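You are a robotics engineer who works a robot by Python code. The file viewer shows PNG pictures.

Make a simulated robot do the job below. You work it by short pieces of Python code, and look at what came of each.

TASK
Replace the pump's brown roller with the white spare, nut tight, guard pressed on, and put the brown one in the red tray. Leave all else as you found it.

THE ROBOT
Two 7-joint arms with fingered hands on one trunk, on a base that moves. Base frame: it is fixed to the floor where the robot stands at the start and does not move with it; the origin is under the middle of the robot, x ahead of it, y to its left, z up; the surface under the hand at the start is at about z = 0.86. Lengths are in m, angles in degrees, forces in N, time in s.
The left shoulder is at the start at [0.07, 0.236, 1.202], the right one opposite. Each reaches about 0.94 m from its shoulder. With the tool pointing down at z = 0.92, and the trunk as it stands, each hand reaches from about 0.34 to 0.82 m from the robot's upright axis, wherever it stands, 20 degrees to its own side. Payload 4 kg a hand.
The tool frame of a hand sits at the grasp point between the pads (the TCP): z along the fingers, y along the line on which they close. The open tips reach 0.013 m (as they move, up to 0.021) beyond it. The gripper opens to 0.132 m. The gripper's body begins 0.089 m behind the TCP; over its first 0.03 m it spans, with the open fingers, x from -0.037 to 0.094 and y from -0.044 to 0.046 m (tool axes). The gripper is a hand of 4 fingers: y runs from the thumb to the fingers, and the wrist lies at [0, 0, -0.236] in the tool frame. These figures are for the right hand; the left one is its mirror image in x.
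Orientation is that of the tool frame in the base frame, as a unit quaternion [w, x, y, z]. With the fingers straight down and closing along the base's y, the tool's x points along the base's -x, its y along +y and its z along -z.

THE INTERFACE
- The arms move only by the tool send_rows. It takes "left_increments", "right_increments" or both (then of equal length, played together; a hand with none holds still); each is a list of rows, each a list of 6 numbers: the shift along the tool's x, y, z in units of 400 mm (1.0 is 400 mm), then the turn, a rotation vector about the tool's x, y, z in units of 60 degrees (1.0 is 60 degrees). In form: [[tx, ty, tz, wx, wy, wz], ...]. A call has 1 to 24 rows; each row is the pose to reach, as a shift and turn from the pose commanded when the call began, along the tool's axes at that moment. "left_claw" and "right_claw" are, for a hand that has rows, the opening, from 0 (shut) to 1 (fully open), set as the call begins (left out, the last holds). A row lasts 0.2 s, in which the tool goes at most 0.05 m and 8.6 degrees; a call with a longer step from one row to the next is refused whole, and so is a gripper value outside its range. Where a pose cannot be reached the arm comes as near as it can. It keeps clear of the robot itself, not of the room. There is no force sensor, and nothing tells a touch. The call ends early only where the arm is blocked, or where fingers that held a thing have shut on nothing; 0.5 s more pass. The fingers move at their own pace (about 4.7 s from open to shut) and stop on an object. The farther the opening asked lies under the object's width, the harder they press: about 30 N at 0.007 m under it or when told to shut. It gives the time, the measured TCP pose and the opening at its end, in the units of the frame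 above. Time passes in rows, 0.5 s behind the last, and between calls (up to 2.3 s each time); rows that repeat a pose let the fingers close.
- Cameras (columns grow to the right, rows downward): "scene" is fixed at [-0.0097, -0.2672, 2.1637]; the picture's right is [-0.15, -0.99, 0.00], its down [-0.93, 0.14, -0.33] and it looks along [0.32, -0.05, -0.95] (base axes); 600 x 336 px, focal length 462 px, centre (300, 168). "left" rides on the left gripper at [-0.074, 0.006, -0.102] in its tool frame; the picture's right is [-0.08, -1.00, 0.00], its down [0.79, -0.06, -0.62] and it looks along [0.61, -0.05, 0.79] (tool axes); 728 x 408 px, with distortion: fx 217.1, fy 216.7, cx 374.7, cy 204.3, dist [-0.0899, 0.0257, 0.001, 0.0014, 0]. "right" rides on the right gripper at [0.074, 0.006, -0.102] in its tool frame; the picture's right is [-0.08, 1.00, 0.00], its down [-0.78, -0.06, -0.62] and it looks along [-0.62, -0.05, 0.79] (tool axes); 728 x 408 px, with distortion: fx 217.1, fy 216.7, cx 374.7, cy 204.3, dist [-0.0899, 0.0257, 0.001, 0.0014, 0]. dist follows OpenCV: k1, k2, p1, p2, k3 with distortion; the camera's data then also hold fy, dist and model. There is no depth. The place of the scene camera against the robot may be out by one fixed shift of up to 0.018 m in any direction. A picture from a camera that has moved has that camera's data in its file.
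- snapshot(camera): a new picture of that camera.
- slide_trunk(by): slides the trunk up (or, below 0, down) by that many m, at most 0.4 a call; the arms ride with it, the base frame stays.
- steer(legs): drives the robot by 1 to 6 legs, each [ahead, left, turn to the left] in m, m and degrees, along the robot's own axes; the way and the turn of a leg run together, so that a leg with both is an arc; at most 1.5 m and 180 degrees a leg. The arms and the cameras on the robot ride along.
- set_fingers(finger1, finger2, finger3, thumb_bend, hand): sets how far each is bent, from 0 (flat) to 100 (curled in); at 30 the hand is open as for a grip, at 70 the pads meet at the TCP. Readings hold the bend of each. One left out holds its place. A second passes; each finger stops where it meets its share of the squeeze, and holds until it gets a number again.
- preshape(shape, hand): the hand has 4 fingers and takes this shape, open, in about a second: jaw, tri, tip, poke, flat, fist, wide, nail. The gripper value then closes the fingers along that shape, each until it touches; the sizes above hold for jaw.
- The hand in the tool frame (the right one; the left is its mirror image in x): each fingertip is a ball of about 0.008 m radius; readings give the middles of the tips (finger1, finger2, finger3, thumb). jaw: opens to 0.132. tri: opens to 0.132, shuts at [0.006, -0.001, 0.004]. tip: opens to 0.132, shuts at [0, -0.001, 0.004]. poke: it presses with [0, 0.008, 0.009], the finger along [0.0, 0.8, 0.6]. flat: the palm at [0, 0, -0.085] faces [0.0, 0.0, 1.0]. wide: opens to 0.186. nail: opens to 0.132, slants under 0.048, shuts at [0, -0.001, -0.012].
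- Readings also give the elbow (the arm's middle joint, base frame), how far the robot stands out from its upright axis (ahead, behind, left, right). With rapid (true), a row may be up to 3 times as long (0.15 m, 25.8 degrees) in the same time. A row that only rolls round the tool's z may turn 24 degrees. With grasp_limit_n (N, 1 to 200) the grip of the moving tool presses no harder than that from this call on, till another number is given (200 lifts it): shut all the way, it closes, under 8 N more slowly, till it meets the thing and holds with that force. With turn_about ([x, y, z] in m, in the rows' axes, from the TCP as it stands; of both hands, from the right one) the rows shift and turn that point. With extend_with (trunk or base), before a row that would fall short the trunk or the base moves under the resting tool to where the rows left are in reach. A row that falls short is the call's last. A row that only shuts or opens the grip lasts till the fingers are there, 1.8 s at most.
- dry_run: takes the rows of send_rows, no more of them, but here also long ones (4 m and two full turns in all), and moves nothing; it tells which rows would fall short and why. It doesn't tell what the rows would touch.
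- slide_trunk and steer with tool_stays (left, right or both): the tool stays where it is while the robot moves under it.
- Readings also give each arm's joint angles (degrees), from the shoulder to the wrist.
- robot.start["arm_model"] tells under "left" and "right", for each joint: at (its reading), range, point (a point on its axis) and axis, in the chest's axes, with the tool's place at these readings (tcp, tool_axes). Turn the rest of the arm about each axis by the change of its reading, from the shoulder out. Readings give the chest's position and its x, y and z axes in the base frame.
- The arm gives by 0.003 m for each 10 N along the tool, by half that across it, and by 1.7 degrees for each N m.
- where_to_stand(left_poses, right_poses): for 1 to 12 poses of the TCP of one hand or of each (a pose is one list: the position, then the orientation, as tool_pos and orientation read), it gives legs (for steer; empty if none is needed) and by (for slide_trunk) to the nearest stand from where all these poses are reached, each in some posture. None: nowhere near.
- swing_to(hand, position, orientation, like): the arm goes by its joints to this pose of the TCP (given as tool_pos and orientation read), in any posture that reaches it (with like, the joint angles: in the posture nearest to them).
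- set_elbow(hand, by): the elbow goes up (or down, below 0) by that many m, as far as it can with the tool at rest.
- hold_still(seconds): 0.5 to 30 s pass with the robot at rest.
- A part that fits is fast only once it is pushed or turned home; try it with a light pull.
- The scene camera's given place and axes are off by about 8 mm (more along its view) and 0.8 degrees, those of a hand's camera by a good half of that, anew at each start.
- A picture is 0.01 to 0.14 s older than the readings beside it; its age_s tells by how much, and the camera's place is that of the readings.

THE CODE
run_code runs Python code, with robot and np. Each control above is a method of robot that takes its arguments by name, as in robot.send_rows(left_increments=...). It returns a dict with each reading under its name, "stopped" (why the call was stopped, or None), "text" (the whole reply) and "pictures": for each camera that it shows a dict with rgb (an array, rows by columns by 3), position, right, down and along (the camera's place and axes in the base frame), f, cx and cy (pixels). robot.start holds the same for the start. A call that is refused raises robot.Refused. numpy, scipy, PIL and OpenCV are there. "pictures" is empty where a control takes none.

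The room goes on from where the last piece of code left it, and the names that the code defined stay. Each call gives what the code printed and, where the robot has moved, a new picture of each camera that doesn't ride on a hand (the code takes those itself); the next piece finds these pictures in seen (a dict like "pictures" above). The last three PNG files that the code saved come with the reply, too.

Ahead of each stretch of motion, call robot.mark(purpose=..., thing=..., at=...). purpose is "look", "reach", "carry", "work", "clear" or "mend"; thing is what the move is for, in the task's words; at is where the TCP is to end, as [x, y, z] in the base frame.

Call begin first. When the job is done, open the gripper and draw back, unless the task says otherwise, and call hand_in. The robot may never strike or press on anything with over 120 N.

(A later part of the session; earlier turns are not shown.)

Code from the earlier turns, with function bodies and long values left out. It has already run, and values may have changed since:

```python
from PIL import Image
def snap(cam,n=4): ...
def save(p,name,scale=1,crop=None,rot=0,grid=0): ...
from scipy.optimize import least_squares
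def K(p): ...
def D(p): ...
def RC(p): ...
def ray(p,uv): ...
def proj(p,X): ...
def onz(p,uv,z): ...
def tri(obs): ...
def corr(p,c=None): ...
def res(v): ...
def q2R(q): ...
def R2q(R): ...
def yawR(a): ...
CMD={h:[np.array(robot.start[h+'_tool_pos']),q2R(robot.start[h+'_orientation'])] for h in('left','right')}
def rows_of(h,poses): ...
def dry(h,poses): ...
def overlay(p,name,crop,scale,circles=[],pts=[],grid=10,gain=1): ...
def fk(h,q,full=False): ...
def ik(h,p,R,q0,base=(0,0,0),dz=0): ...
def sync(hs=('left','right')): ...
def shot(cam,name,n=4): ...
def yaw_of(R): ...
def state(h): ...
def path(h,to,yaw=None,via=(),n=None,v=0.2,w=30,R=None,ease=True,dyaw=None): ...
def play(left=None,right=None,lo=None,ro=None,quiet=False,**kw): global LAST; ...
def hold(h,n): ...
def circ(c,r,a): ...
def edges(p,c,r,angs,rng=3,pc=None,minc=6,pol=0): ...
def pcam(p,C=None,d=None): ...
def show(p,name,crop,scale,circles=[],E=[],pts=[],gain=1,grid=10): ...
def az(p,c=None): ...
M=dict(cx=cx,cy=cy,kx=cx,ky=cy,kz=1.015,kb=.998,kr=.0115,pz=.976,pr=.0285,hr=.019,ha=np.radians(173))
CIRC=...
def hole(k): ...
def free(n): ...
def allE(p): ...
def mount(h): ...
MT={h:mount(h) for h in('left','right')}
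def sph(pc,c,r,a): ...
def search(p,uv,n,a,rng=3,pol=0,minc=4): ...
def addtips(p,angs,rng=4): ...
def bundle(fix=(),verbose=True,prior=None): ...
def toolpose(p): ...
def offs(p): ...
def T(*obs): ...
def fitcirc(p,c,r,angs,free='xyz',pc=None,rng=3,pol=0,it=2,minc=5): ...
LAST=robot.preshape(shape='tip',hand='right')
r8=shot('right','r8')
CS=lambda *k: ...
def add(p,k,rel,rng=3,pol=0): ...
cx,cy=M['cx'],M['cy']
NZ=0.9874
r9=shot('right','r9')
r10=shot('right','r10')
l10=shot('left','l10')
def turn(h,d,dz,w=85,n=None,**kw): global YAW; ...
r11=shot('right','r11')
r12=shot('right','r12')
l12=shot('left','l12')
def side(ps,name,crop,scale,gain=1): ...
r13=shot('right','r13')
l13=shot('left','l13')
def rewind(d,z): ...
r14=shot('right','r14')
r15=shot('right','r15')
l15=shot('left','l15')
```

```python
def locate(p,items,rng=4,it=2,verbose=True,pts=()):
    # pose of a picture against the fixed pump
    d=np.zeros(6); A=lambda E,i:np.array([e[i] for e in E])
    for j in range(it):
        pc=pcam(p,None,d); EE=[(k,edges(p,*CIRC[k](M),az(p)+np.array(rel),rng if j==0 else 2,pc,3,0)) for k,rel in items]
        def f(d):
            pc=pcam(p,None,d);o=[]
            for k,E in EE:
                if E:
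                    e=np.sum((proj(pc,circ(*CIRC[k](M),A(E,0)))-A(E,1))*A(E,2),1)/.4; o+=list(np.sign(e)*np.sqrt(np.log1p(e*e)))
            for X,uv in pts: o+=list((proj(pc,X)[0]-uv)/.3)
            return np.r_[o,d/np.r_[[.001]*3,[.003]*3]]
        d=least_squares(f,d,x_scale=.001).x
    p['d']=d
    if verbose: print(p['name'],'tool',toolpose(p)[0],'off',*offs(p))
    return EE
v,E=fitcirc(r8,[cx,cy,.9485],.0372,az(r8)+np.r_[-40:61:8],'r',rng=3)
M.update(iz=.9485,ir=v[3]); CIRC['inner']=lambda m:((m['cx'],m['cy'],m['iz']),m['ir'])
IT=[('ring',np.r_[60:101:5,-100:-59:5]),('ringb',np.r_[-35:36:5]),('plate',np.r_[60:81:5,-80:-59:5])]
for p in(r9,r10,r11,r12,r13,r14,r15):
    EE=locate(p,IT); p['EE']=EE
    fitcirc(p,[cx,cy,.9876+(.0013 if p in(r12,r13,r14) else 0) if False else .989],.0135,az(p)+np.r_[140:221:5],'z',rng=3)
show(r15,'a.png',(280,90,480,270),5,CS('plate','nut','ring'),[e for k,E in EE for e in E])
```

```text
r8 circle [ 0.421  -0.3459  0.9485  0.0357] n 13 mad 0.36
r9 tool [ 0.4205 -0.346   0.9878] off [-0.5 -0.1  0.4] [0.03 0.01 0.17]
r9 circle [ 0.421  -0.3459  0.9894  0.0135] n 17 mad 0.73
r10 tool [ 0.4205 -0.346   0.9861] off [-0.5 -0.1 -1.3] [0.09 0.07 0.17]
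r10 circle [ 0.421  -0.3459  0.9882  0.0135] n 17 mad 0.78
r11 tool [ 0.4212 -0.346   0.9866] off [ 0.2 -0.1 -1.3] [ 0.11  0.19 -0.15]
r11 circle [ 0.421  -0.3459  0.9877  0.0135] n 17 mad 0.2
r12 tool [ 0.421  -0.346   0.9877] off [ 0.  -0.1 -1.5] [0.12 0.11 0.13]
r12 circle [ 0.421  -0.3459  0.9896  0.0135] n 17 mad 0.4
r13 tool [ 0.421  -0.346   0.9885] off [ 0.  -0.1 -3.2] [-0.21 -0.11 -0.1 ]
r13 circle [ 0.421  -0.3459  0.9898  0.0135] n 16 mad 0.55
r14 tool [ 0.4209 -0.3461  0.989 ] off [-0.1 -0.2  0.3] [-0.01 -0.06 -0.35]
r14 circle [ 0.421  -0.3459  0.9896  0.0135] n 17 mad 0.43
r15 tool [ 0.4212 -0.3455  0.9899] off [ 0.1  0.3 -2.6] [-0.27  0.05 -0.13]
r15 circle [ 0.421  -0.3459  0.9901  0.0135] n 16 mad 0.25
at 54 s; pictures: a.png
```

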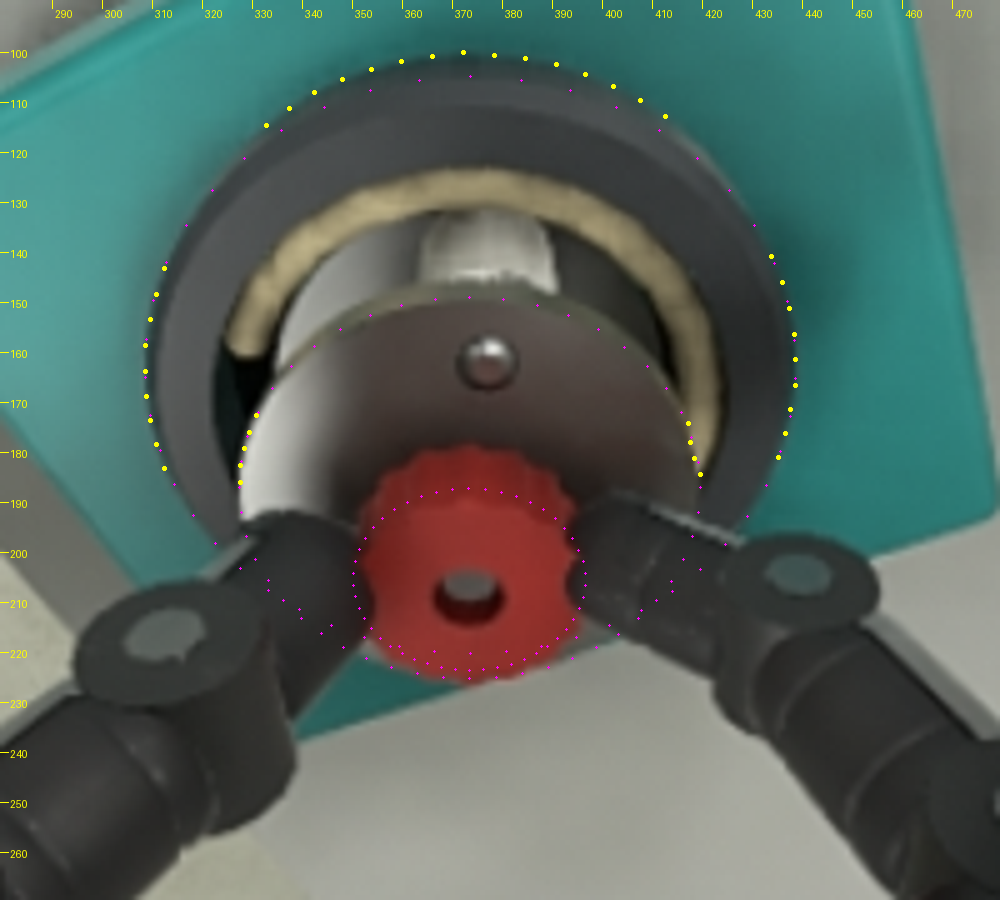

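```python
robot.mark(purpose='work',thing="the nut",at=[cx,cy,NZ+.006])
rewind(-330,NZ+.0026)
r16=shot('right','r16');locate(r16,IT)
play(right=hold('right',1),ro=0.0,grasp_limit_n=16,quiet=True)
turn('right',330,.0013+.002)
r17=shot('right','r17');l17=shot('left','l17');locate(r17,IT)
side([l10,l15,l17],'c.png',(355,290,400,335),12,1.5)
side([r15,r16,r17],'a.png',(340,145,410,235),8,1.5)
```

```text
r16 tool [ 0.4212 -0.3464  0.9894] off [ 0.2 -0.5 -0.6] [ 0.04  0.15 -0.06]
t=66.4 right pos [ 0.4214 -0.344   0.9914] yaw -129.9 err mm [ 0.4  1.9 -1.9] rot [-0.3   0.11  0.05] open 0.0216 stop None
   q [134.7, 13.8, -132.0, 107.1, -50.3, 33.2, -161.2] tips [[0.0229, 0.0844, 0.0021], [-0.0001, 0.017, 0.0051], [-0.0228, 0.0877, -0.001], [0.0004, -0.0199, 0.0032]] chest [-0.0198, -0.0938, 1.2012]
r17 tool [ 0.4209 -0.3465  0.9907] off [-0.1 -0.6 -2.6] [-0.3  -0.06  0.02]
at 66 s; pictures: scene, c.png, a.png
```

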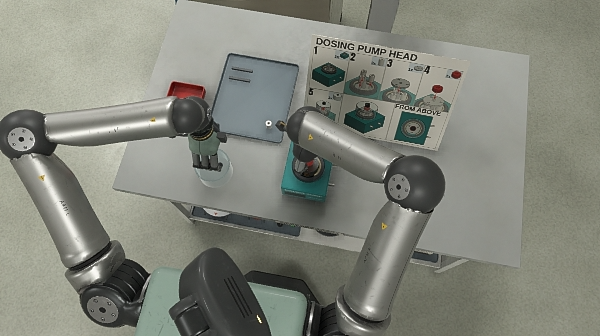

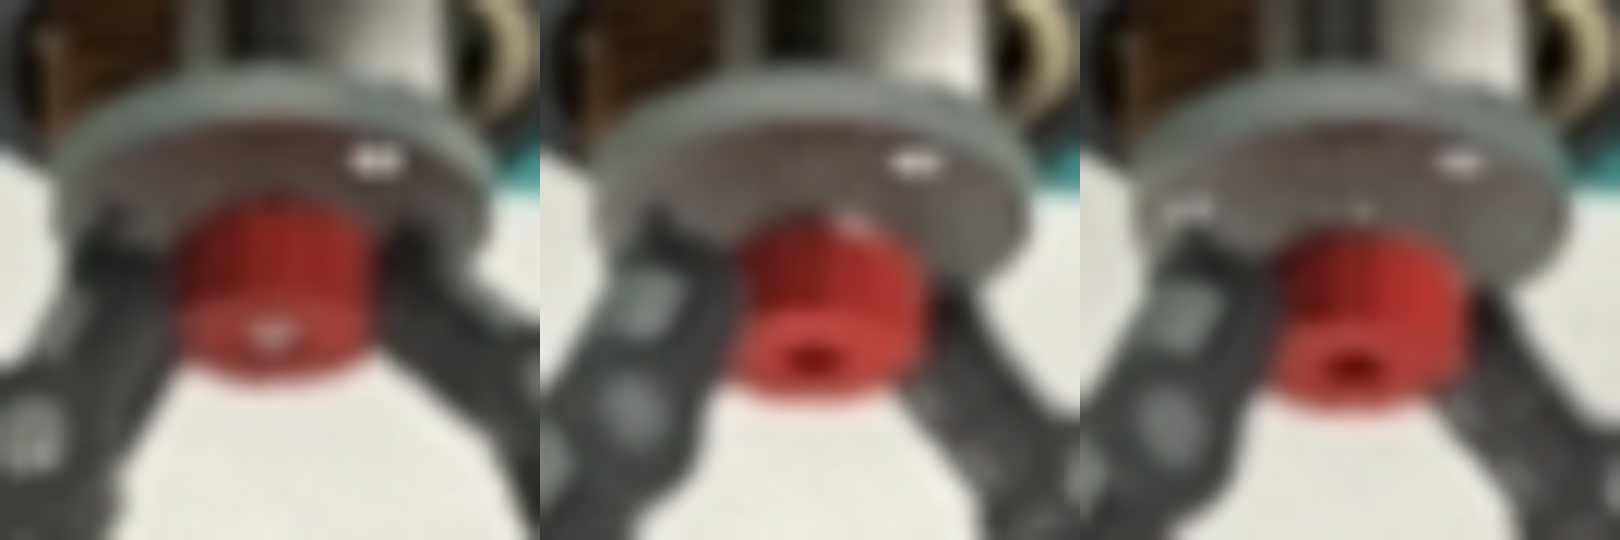

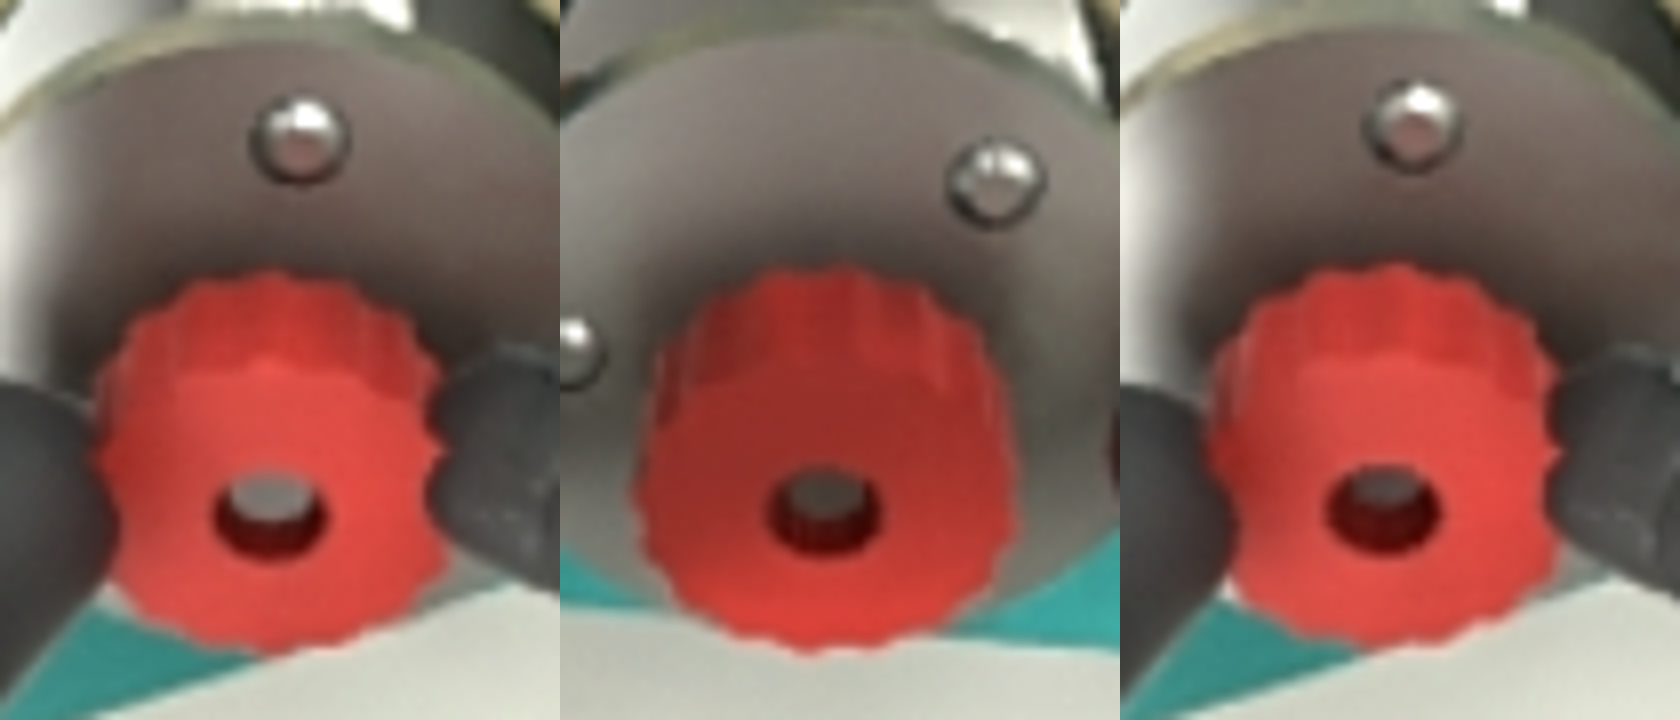

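```python
rewind(-330,NZ+.0036)
r18=shot('right','r18');locate(r18,IT)
play(right=hold('right',1),ro=0.0,grasp_limit_n=16,quiet=True)
turn('right',330,.0012+.002)
r19=shot('right','r19');l19=shot('left','l19');locate(r19,IT)
side([l10,l17,l19],'c.png',(355,290,400,335),12,1.5)
side([r17,r18,r19],'a.png',(340,145,410,235),8,1.5)
```

```text
r18 tool [ 0.4212 -0.3465  0.9908] off [ 0.2 -0.7 -0.2] [-0.07  0.11 -0.33]
t=78.4 right pos [ 0.4215 -0.3439  0.9925] yaw -130.2 err mm [ 0.5  2.  -1.7] rot [-0.2   0.16 -0.2 ] open 0.0211 stop None
   q [134.5, 14.1, -131.5, 107.0, -50.9, 33.2, -161.4] tips [[0.0226, 0.0789, 0.003], [0.0005, 0.0165, 0.0048], [-0.0235, 0.0784, 0.0043], [-0.0003, -0.0193, 0.0023]] chest [-0.0204, -0.0933, 1.2004]
r19 tool [ 0.421  -0.3462  0.9914] off [ 0.  -0.3 -2.8] [-0.05  0.02 -0.08]
at 78 s; pictures: scene, c.png, a.png
```

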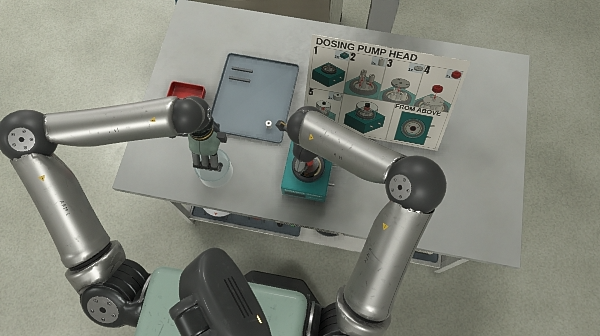

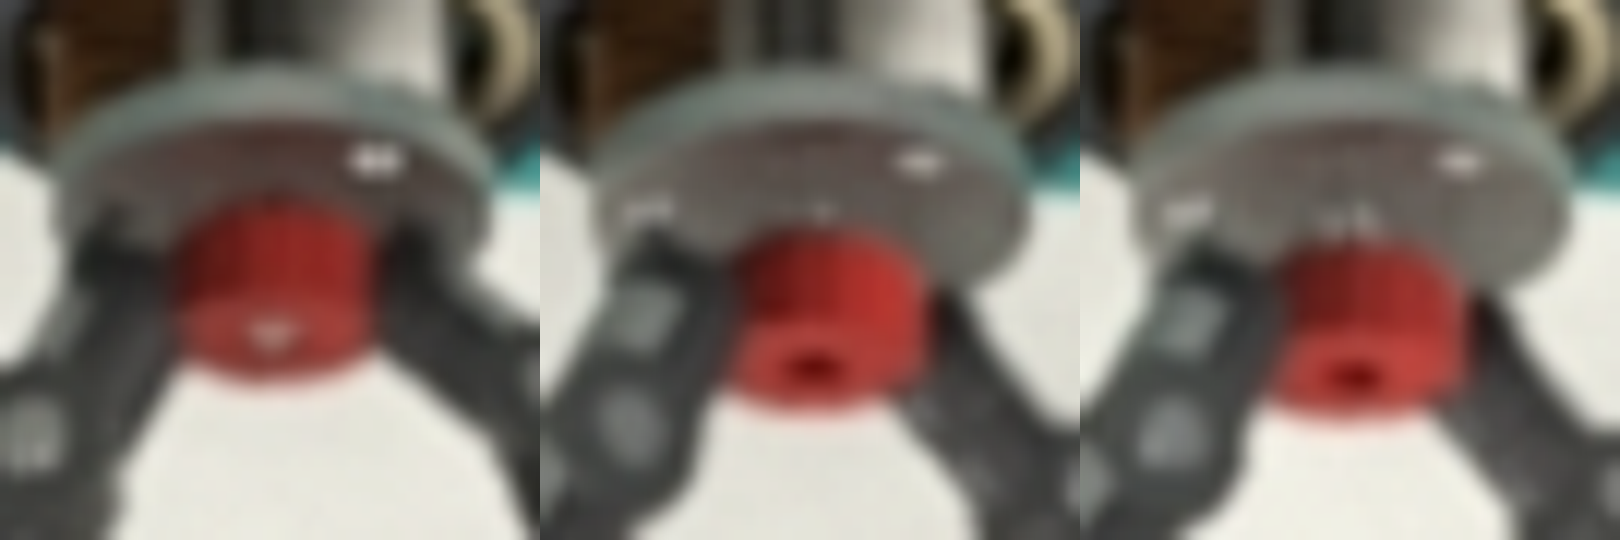

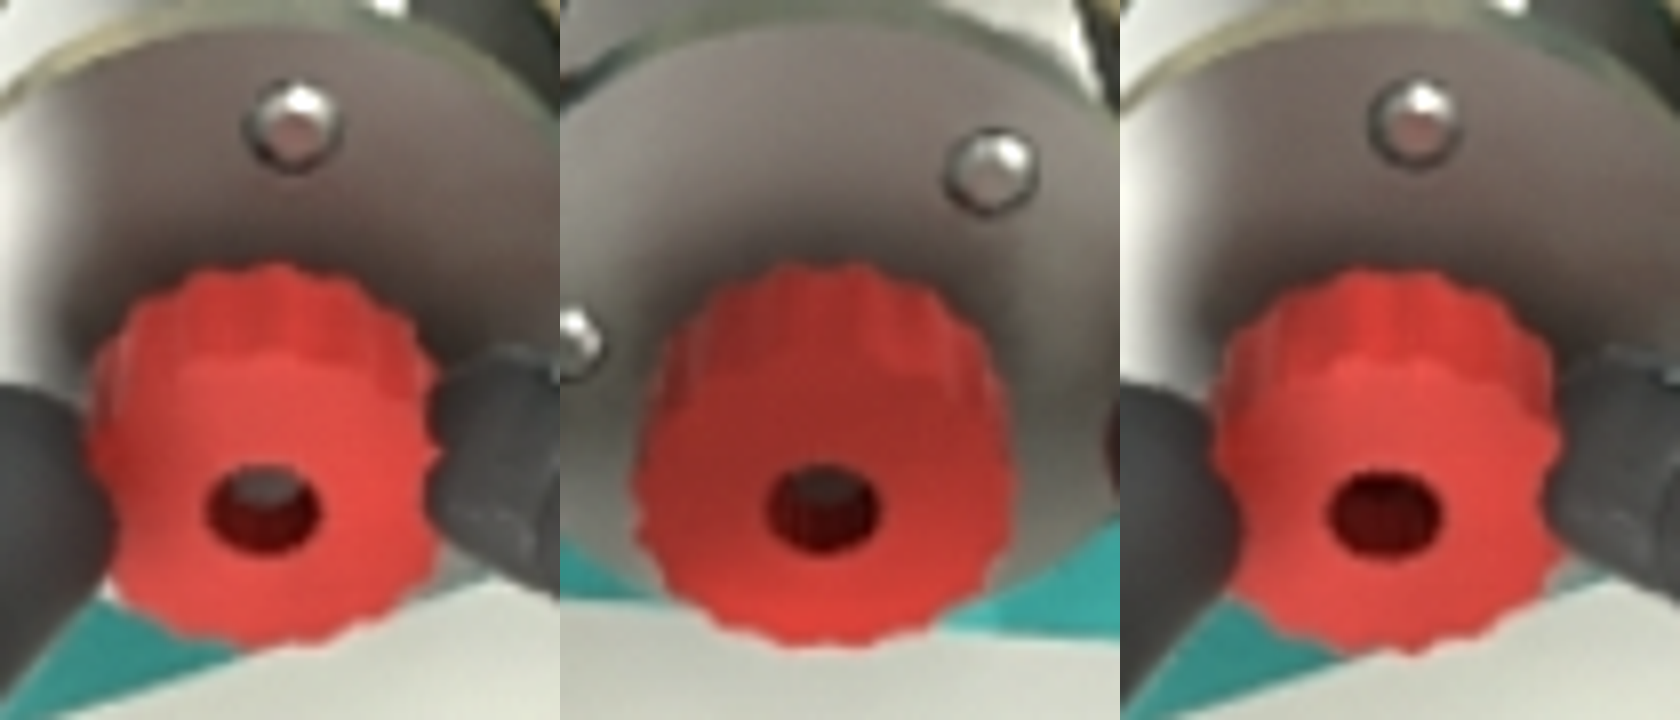

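```python
TOT=1320
for k in range(2):
    z=NZ+TOT/360*.00125+.0001
    robot.mark(purpose='work',thing="the nut",at=[cx,cy,z+.0032])
    rewind(-330,z)
    ra=shot('right',f'ra{TOT}');locate(ra,IT)
    play(right=hold('right',1),ro=0.0,grasp_limit_n=16,quiet=True)
    turn('right',330,.0012+.002); TOT+=330
    rb=shot('right',f'rb{TOT}');lb=shot('left',f'lb{TOT}');locate(rb,IT)
    if offs(rb)[0][2]>-1.6: break
print(TOT)
side([l10,l19,lb],'c.png',(355,290,400,335),12,1.5)
side([r19,ra,rb],'a.png',(340,145,410,235),8,1.5)
```

```text
ra1320 tool [ 0.4212 -0.3465  0.9918] off [ 0.2 -0.7 -0.3] [ 0.03 -0.05  0.01]
t=90.5 right pos [ 0.4217 -0.3447  0.995 ] yaw -130.1 err mm [ 0.7  1.2 -0.3] rot [-0.04  0.36 -0.1 ] open 0.0221 stop None
   q [135.8, 13.1, -133.1, 107.0, -48.9, 34.2, -160.7] tips [[0.0232, 0.0775, 0.0035], [0.0001, 0.0167, 0.0052], [-0.0226, 0.0766, 0.0037], [0.0002, -0.0195, 0.0026]] chest [-0.0207, -0.0931, 1.2006]
rb1650 tool [ 0.4211 -0.346   0.9943] off [ 0.1 -0.1 -1. ] [-0.27  0.07 -0.16]
1650
at 90 s; pictures: scene, c.png, a.png
```

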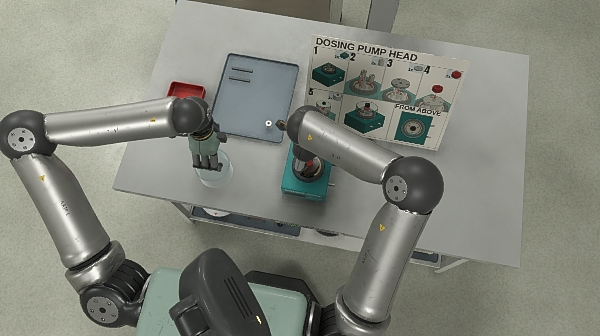

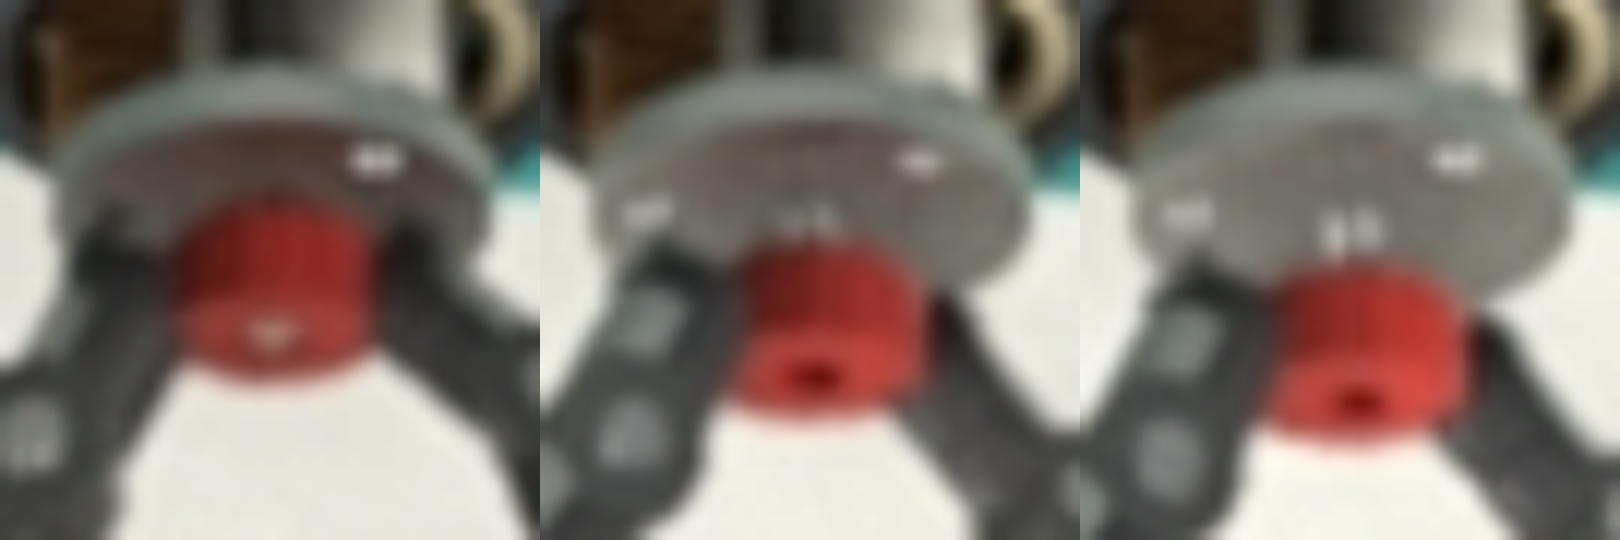

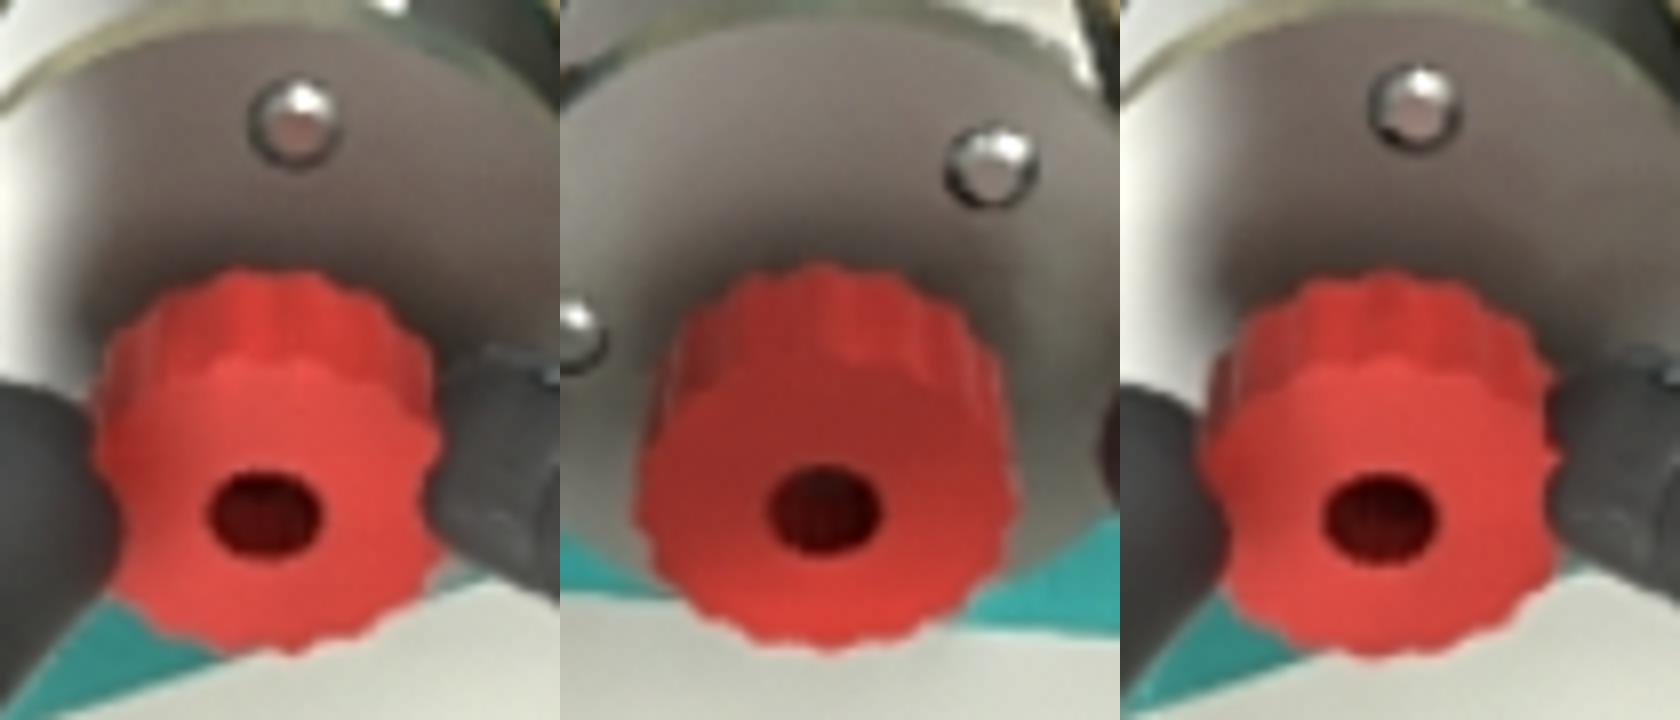

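```python
NS=np.array([0.325,-0.575,0.876])
robot.mark(purpose='carry',thing="the nut",at=list(NS))
turn('right',0,.005,n=3)
r20=shot('right','r20');locate(r20,IT)
if offs(r20)[0][2]>-2.5:
    turn('right',0,.015,n=4)
r21=shot('right','r21');l21=shot('left','l21');locate(r21,IT)
side([l10,l21],'c.png',(350,290,410,350),12,1.5)
side([rb,r20,r21],'a.png',(340,145,410,235),8,1.5)
```

```text
t=91.5 right pos [ 0.4203 -0.3446  1.0001] yaw -130.4 err mm [-0.7  1.3 -0.2] rot [-0.25  0.26 -0.35] open 0.0221 stop None
   q [136.3, 13.3, -132.9, 107.0, -49.2, 34.8, -160.7] tips [[0.0232, 0.0775, 0.0035], [0.0001, 0.0167, 0.0052], [-0.0226, 0.0766, 0.0037], [0.0002, -0.0195, 0.0026]] chest [-0.0204, -0.0928, 1.2021]
r20 tool [ 0.4207 -0.3462  0.9993] off [-0.3 -0.3 -1. ] [-0.14  0.12 -0.26]
t=92.5 right pos [ 0.4218 -0.3448  1.0156] yaw -130.4 err mm [0.8 1.1 0.3] rot [-0.25  0.26 -0.35] open 0.0221 stop None
   q [137.8, 13.4, -132.5, 106.5, -50.0, 36.7, -161.2] tips [[0.0232, 0.0775, 0.0035], [0.0001, 0.0167, 0.0052], [-0.0226, 0.0766, 0.0037], [0.0002, -0.0195, 0.0026]] chest [-0.0202, -0.0928, 1.2021]
r21 tool [ 0.4211 -0.3462  1.0146] off [ 0.1 -0.3 -0.7] [-0.16  0.04 -0.27]
at 93 s; pictures: scene, c.png, a.png
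```

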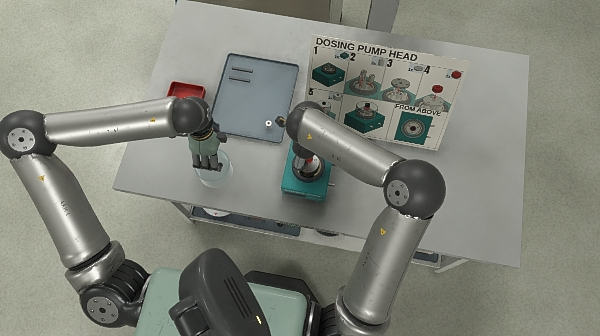

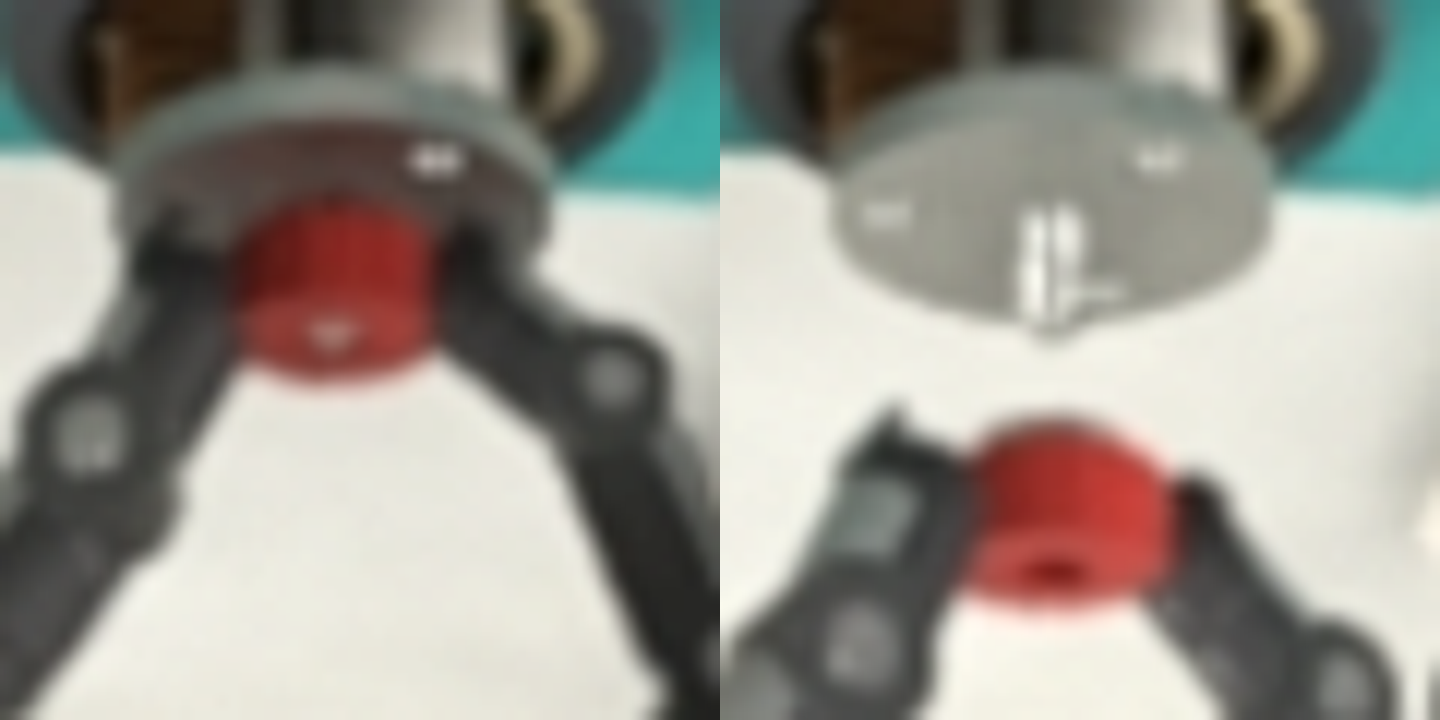

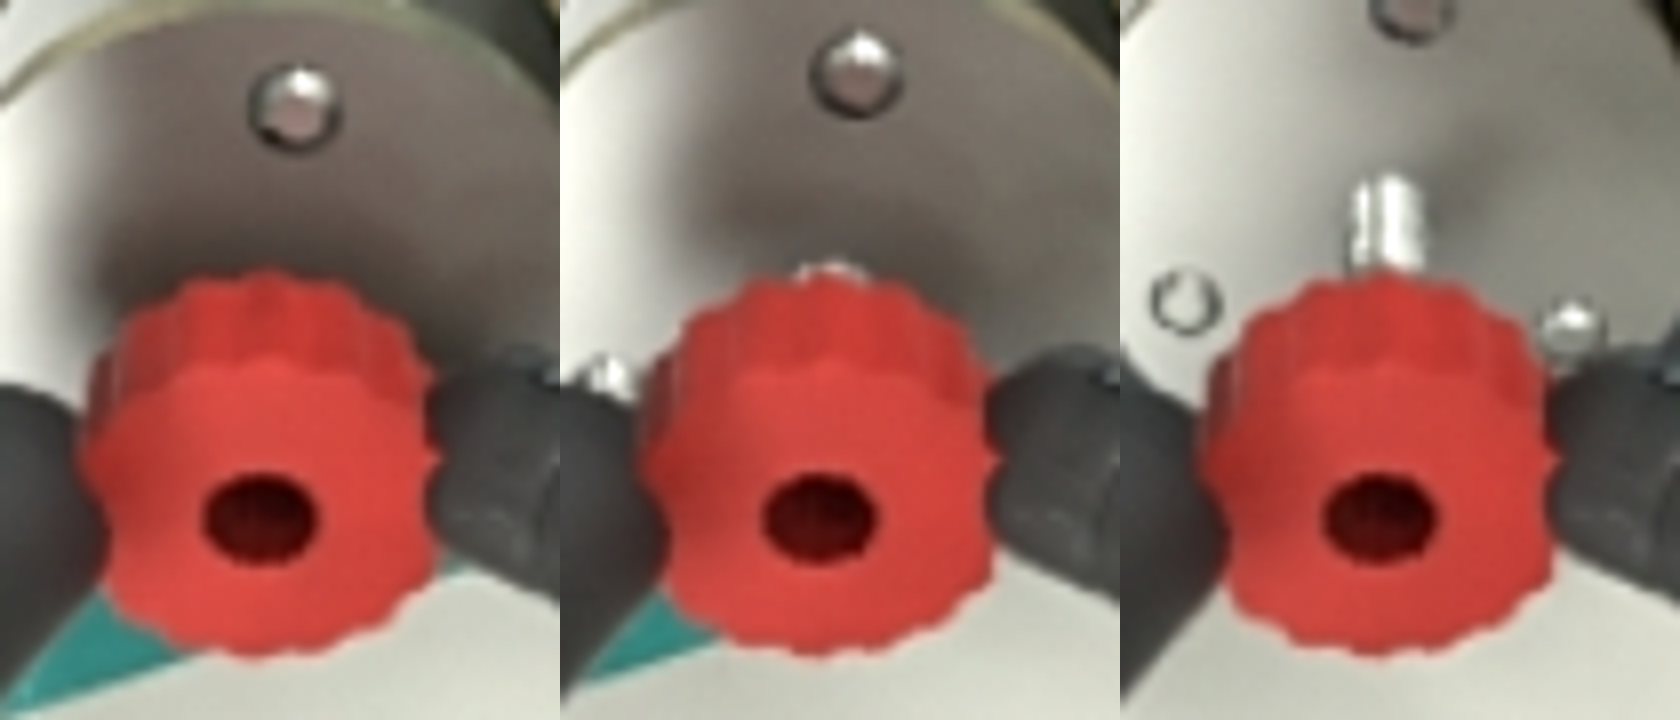

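```python
mtr=corr(MT['right'])
NUTREF,E=fitcirc(r21,[0,0,0],.0041,range(0,360,15),'yzr',mtr,rng=3,pol=1)
NS=np.array([0.34,-0.54,0.8755])
robot.mark(purpose='carry',thing="the nut",at=list(NS))
t=path('right',NS+[0,0,.012],200,via=[[.37,-.47,1.02],NS+[0,0,.09]],n=11)
t+=[(NS+[0,0,z],yawR(200)) for z in(.006,.002,0)]
print(dry('right',t))
play(right=t)
r22=shot('right','r22')
fitcirc(r22,[0,0,0],.0041,range(0,360,15),'yzr',mtr,rng=3,pol=1)
show(r22,'a.png',(0,0,728,408),2,[],grid=50)
```

```text
r21 circle [ 0.     -0.0006 -0.0008  0.0041] n 24 mad 0.14
every row is in reach
right fingertips at the last pose, as now bent (base frame): [[0.388, -0.604, 0.872], [0.346, -0.555, 0.87], [0.345, -0.619, 0.871], [0.333, -0.52, 0.872]]
t=95.6 right pos [ 0.3398 -0.5397  0.8758] yaw -159.9 err mm [-0.2  0.3  0.3] rot [ 0.02 -0.11  0.15] open 0.0221 stop None
   q [117.9, 48.0, -131.1, 110.6, -65.3, 10.2, -162.0] tips [[0.0232, 0.0775, 0.0035], [0.0001, 0.0167, 0.0052], [-0.0226, 0.0766, 0.0037], [0.0002, -0.0195, 0.0026]] chest [-0.0199, -0.093, 1.1998]
r22 circle [ 0.     -0.0006 -0.0009  0.0042] n 24 mad 0.09
at 96 s; pictures: scene, a.png
```

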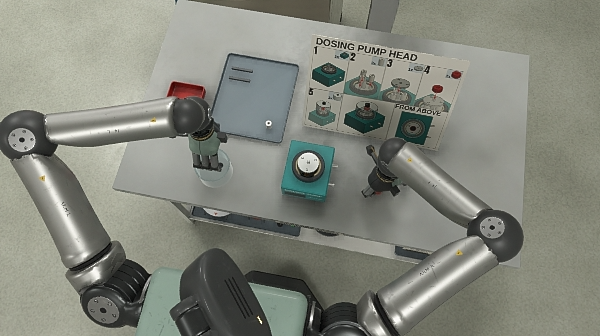

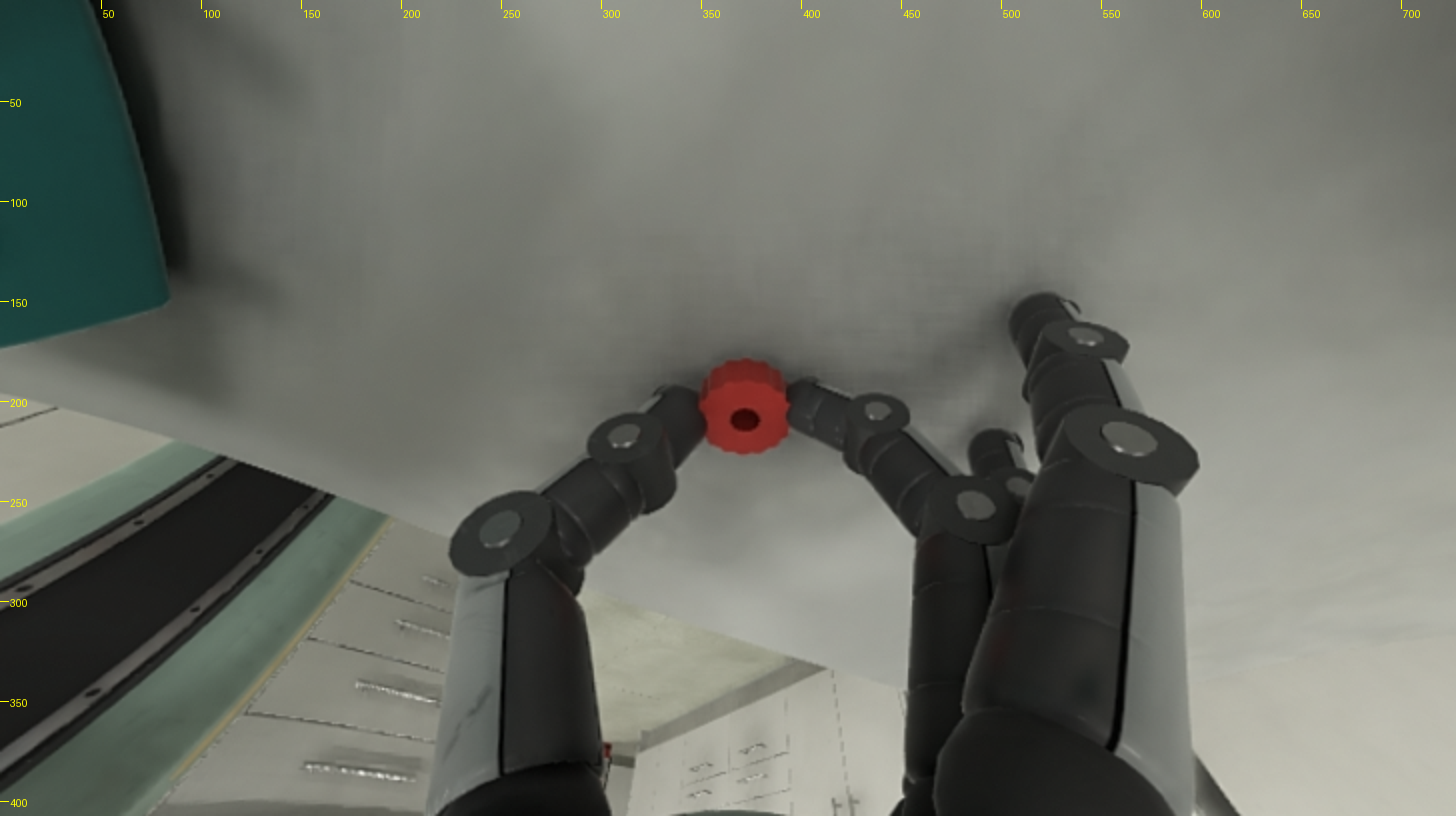

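```python
robot.mark(purpose='clear',thing="the nut",at=list(NS))
play(right=hold('right',1),ro=0.044)
r23=shot('right','r23')
NUTDOWN,E=fitcirc(r23,[0,0,0.001],.0041,range(0,360,15),'yzr',mtr,rng=3,pol=1)
assert LAST['right_opening']>.038
robot.mark(purpose='reach',thing="the plate over the rollers",at=[cx,cy,.975])
PY=69; yv=yawR(PY).apply([0,1,0])
PG=np.array([cx,cy,1.005])-yv*.0035
t=path('right',PG,PY,via=[NS+[0,0,.09],[.36,-.49,1.03],PG+[-.01,-.02,.025]],n=21)
print(dry('right',t))
play(right=t,ro=0.08)
LAST=robot.set_fingers(finger1=47,finger3=47,finger2=42,thumb_bend=47,hand='right');state('right');print(LAST['right_bend'])
r24=shot('right','r24');l24=shot('left','l24')
IT2=[('ring',np.r_[60:91:5,-90:-59:5]),('ringb',np.r_[-35:36:5]),('plate',np.r_[60:301:8])]
EE=locate(r24,IT2)
show(r24,'a.png',(270,80,490,270),5,CS('plate','ring'),[e for k,E in EE for e in E],pts=[hole(k)(M) for k in range(3)])
show(l24,'b.png',(320,250,440,350),9,CS('plate'),gain=1.3)
side([r22,r23],'c.png',(320,165,430,245),7,1.5)
```

```text
t=97.8 right pos [ 0.3405 -0.5402  0.8752] yaw -159.9 err mm [ 0.5 -0.2 -0.3] rot [ 0.02 -0.11  0.15] open 0.0445 stop None
   q [117.8, 48.0, -131.1, 110.7, -65.2, 10.1, -161.8] tips [[0.0233, 0.102, -0.0127], [0.0001, 0.0299, 0.0054], [-0.0228, 0.1006, -0.0109], [0.0007, -0.0307, 0.0034]] chest [-0.0199, -0.0931, 1.1998]
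r23 circle [ 0.     -0.0002 -0.0016  0.0041] n 24 mad 0.06
every row is in reach
right fingertips at the last pose, as now bent (base frame): [[0.321, -0.331, 1.017], [0.396, -0.335, 1.0], [0.339, -0.288, 1.015], [0.453, -0.357, 1.002]]
t=103.1 right pos [ 0.4246 -0.3468  1.0041] yaw 69.1 err mm [ 0.3  0.3 -0.9] rot [-0.13  0.19  0.06] open 0.0778 stop None
   q [124.2, 20.2, -115.3, 103.2, -70.6, 28.2, -8.3] tips [[0.0233, 0.102, -0.0127], [0.0002, 0.049, 0.0049], [-0.0228, 0.1006, -0.0109], [0.0003, -0.0487, 0.0028]] chest [-0.0202, -0.0926, 1.201]
t=104.4 right pos [ 0.4246 -0.3468  1.0041] yaw 69.1 err mm [ 0.3  0.3 -0.9] rot [-0.13  0.19  0.06] open 0.1064 stop None
   q [124.2, 20.2, -115.3, 103.2, -70.6, 28.2, -8.3] tips [[0.0228, 0.0731, 0.0055], [-0.0002, 0.0538, 0.0054], [-0.0232, 0.0804, 0.0033], [0.0004, -0.0467, 0.0034]] chest [-0.0202, -0.0926, 1.201]
[31.0, 42.0, 24.0, 45.0]
r24 tool [ 0.4248 -0.3467  1.0048] off [ 0.5  0.4 -0.2] [-0.08  0.26 -0.01]
at 104 s; pictures: scene, a.png, b.png, c.png
```

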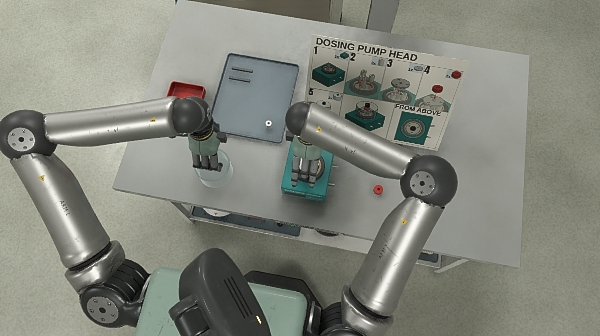

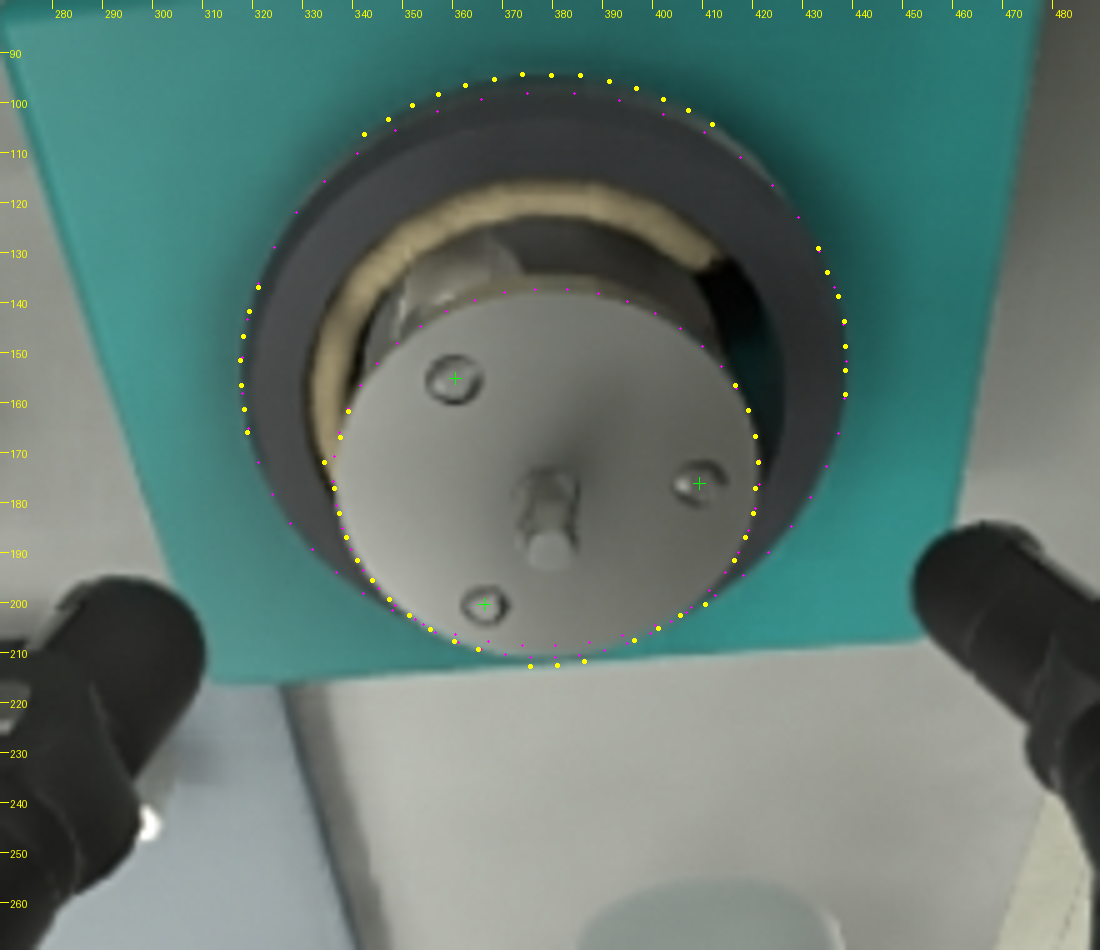

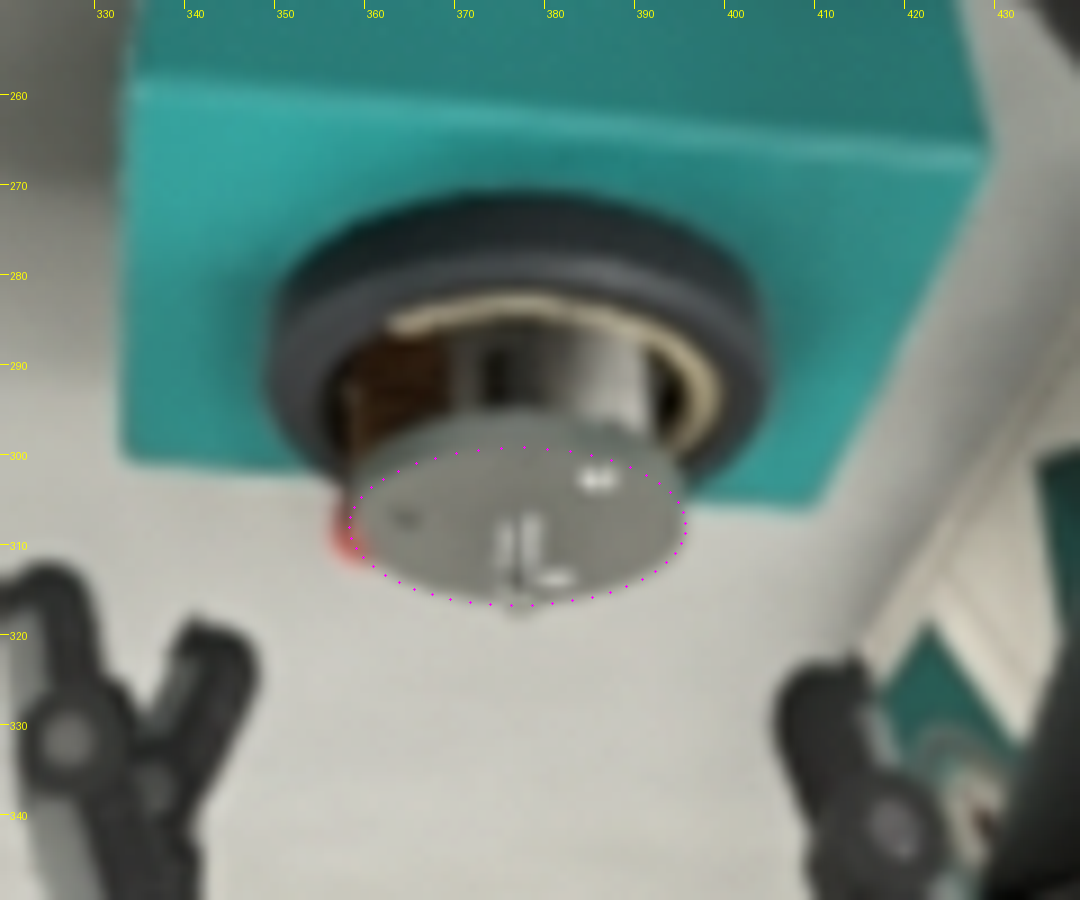

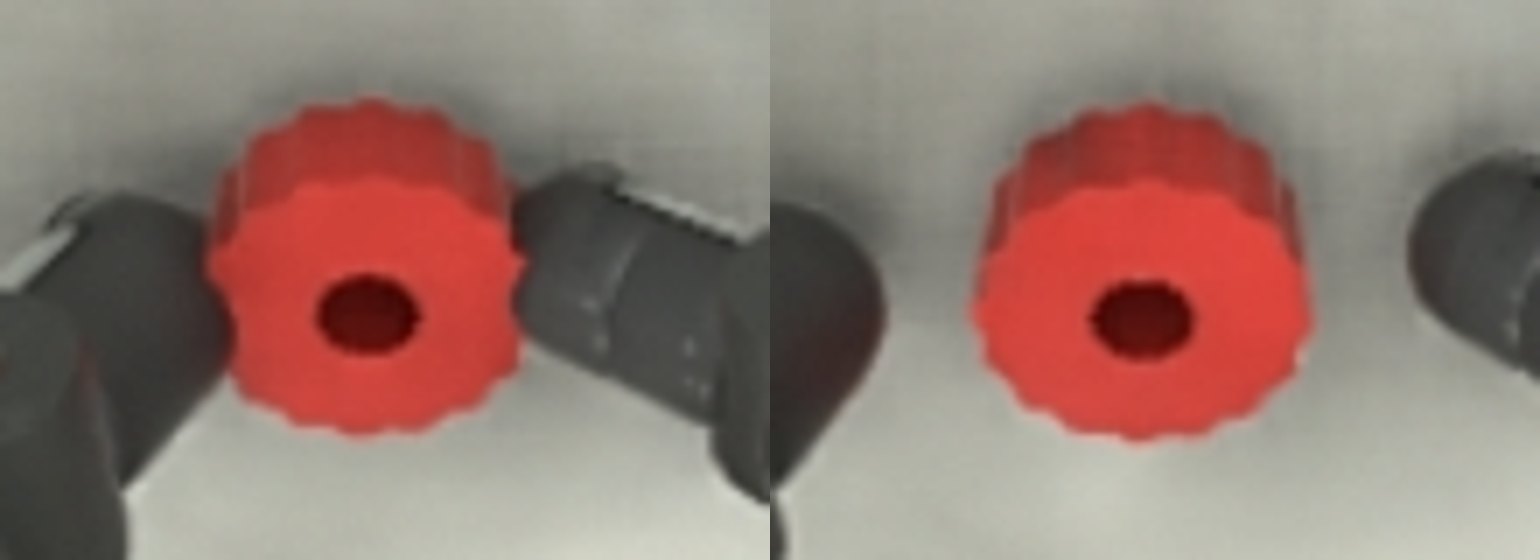

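```python
PG=np.array([cx-.0003,cy,.9738])-yv*.0035
play(right=path('right',PG,PY,n=6),grasp_limit_n=10);print(LAST['right_bend'])
r25=shot('right','r25');l25=shot('left','l25')
IT3=[('ring',np.r_[50:71:5,-90:-49:5]),('ringb',np.r_[-35:36:5]),('plate',np.r_[140:221:8,-70:-49:5])]
EE=locate(r25,IT3)
show(r25,'a.png',(270,80,490,270),5,CS('plate','ring'),[e for k,E in EE for e in E],pts=[hole(k)(M) for k in range(3)])
show(l25,'b.png',(320,250,440,350),9,CS('plate'),gain=1.3)
```

```text
t=106.1 right pos [ 0.4247 -0.3455  0.9748] yaw 69.1 err mm [0.7 1.6 1. ] rot [-0.13  0.19  0.06] open 0.0896 stop None
   q [120.9, 20.1, -116.2, 103.9, -68.8, 24.5, -7.4] tips [[0.023, 0.0586, 0.0066], [-0.0002, 0.0538, 0.0054], [-0.0227, 0.0655, 0.0074], [-0.0006, -0.0439, 0.0022]] chest [-0.0202, -0.0926, 1.201]
[39.0, 42.0, 34.0, 46.0]
r25 tool [ 0.4247 -0.346   0.9739] off [0.7 1.1 0.1] [-0.18  0.1  -0.01]
at 106 s; pictures: scene, a.png, b.png
```

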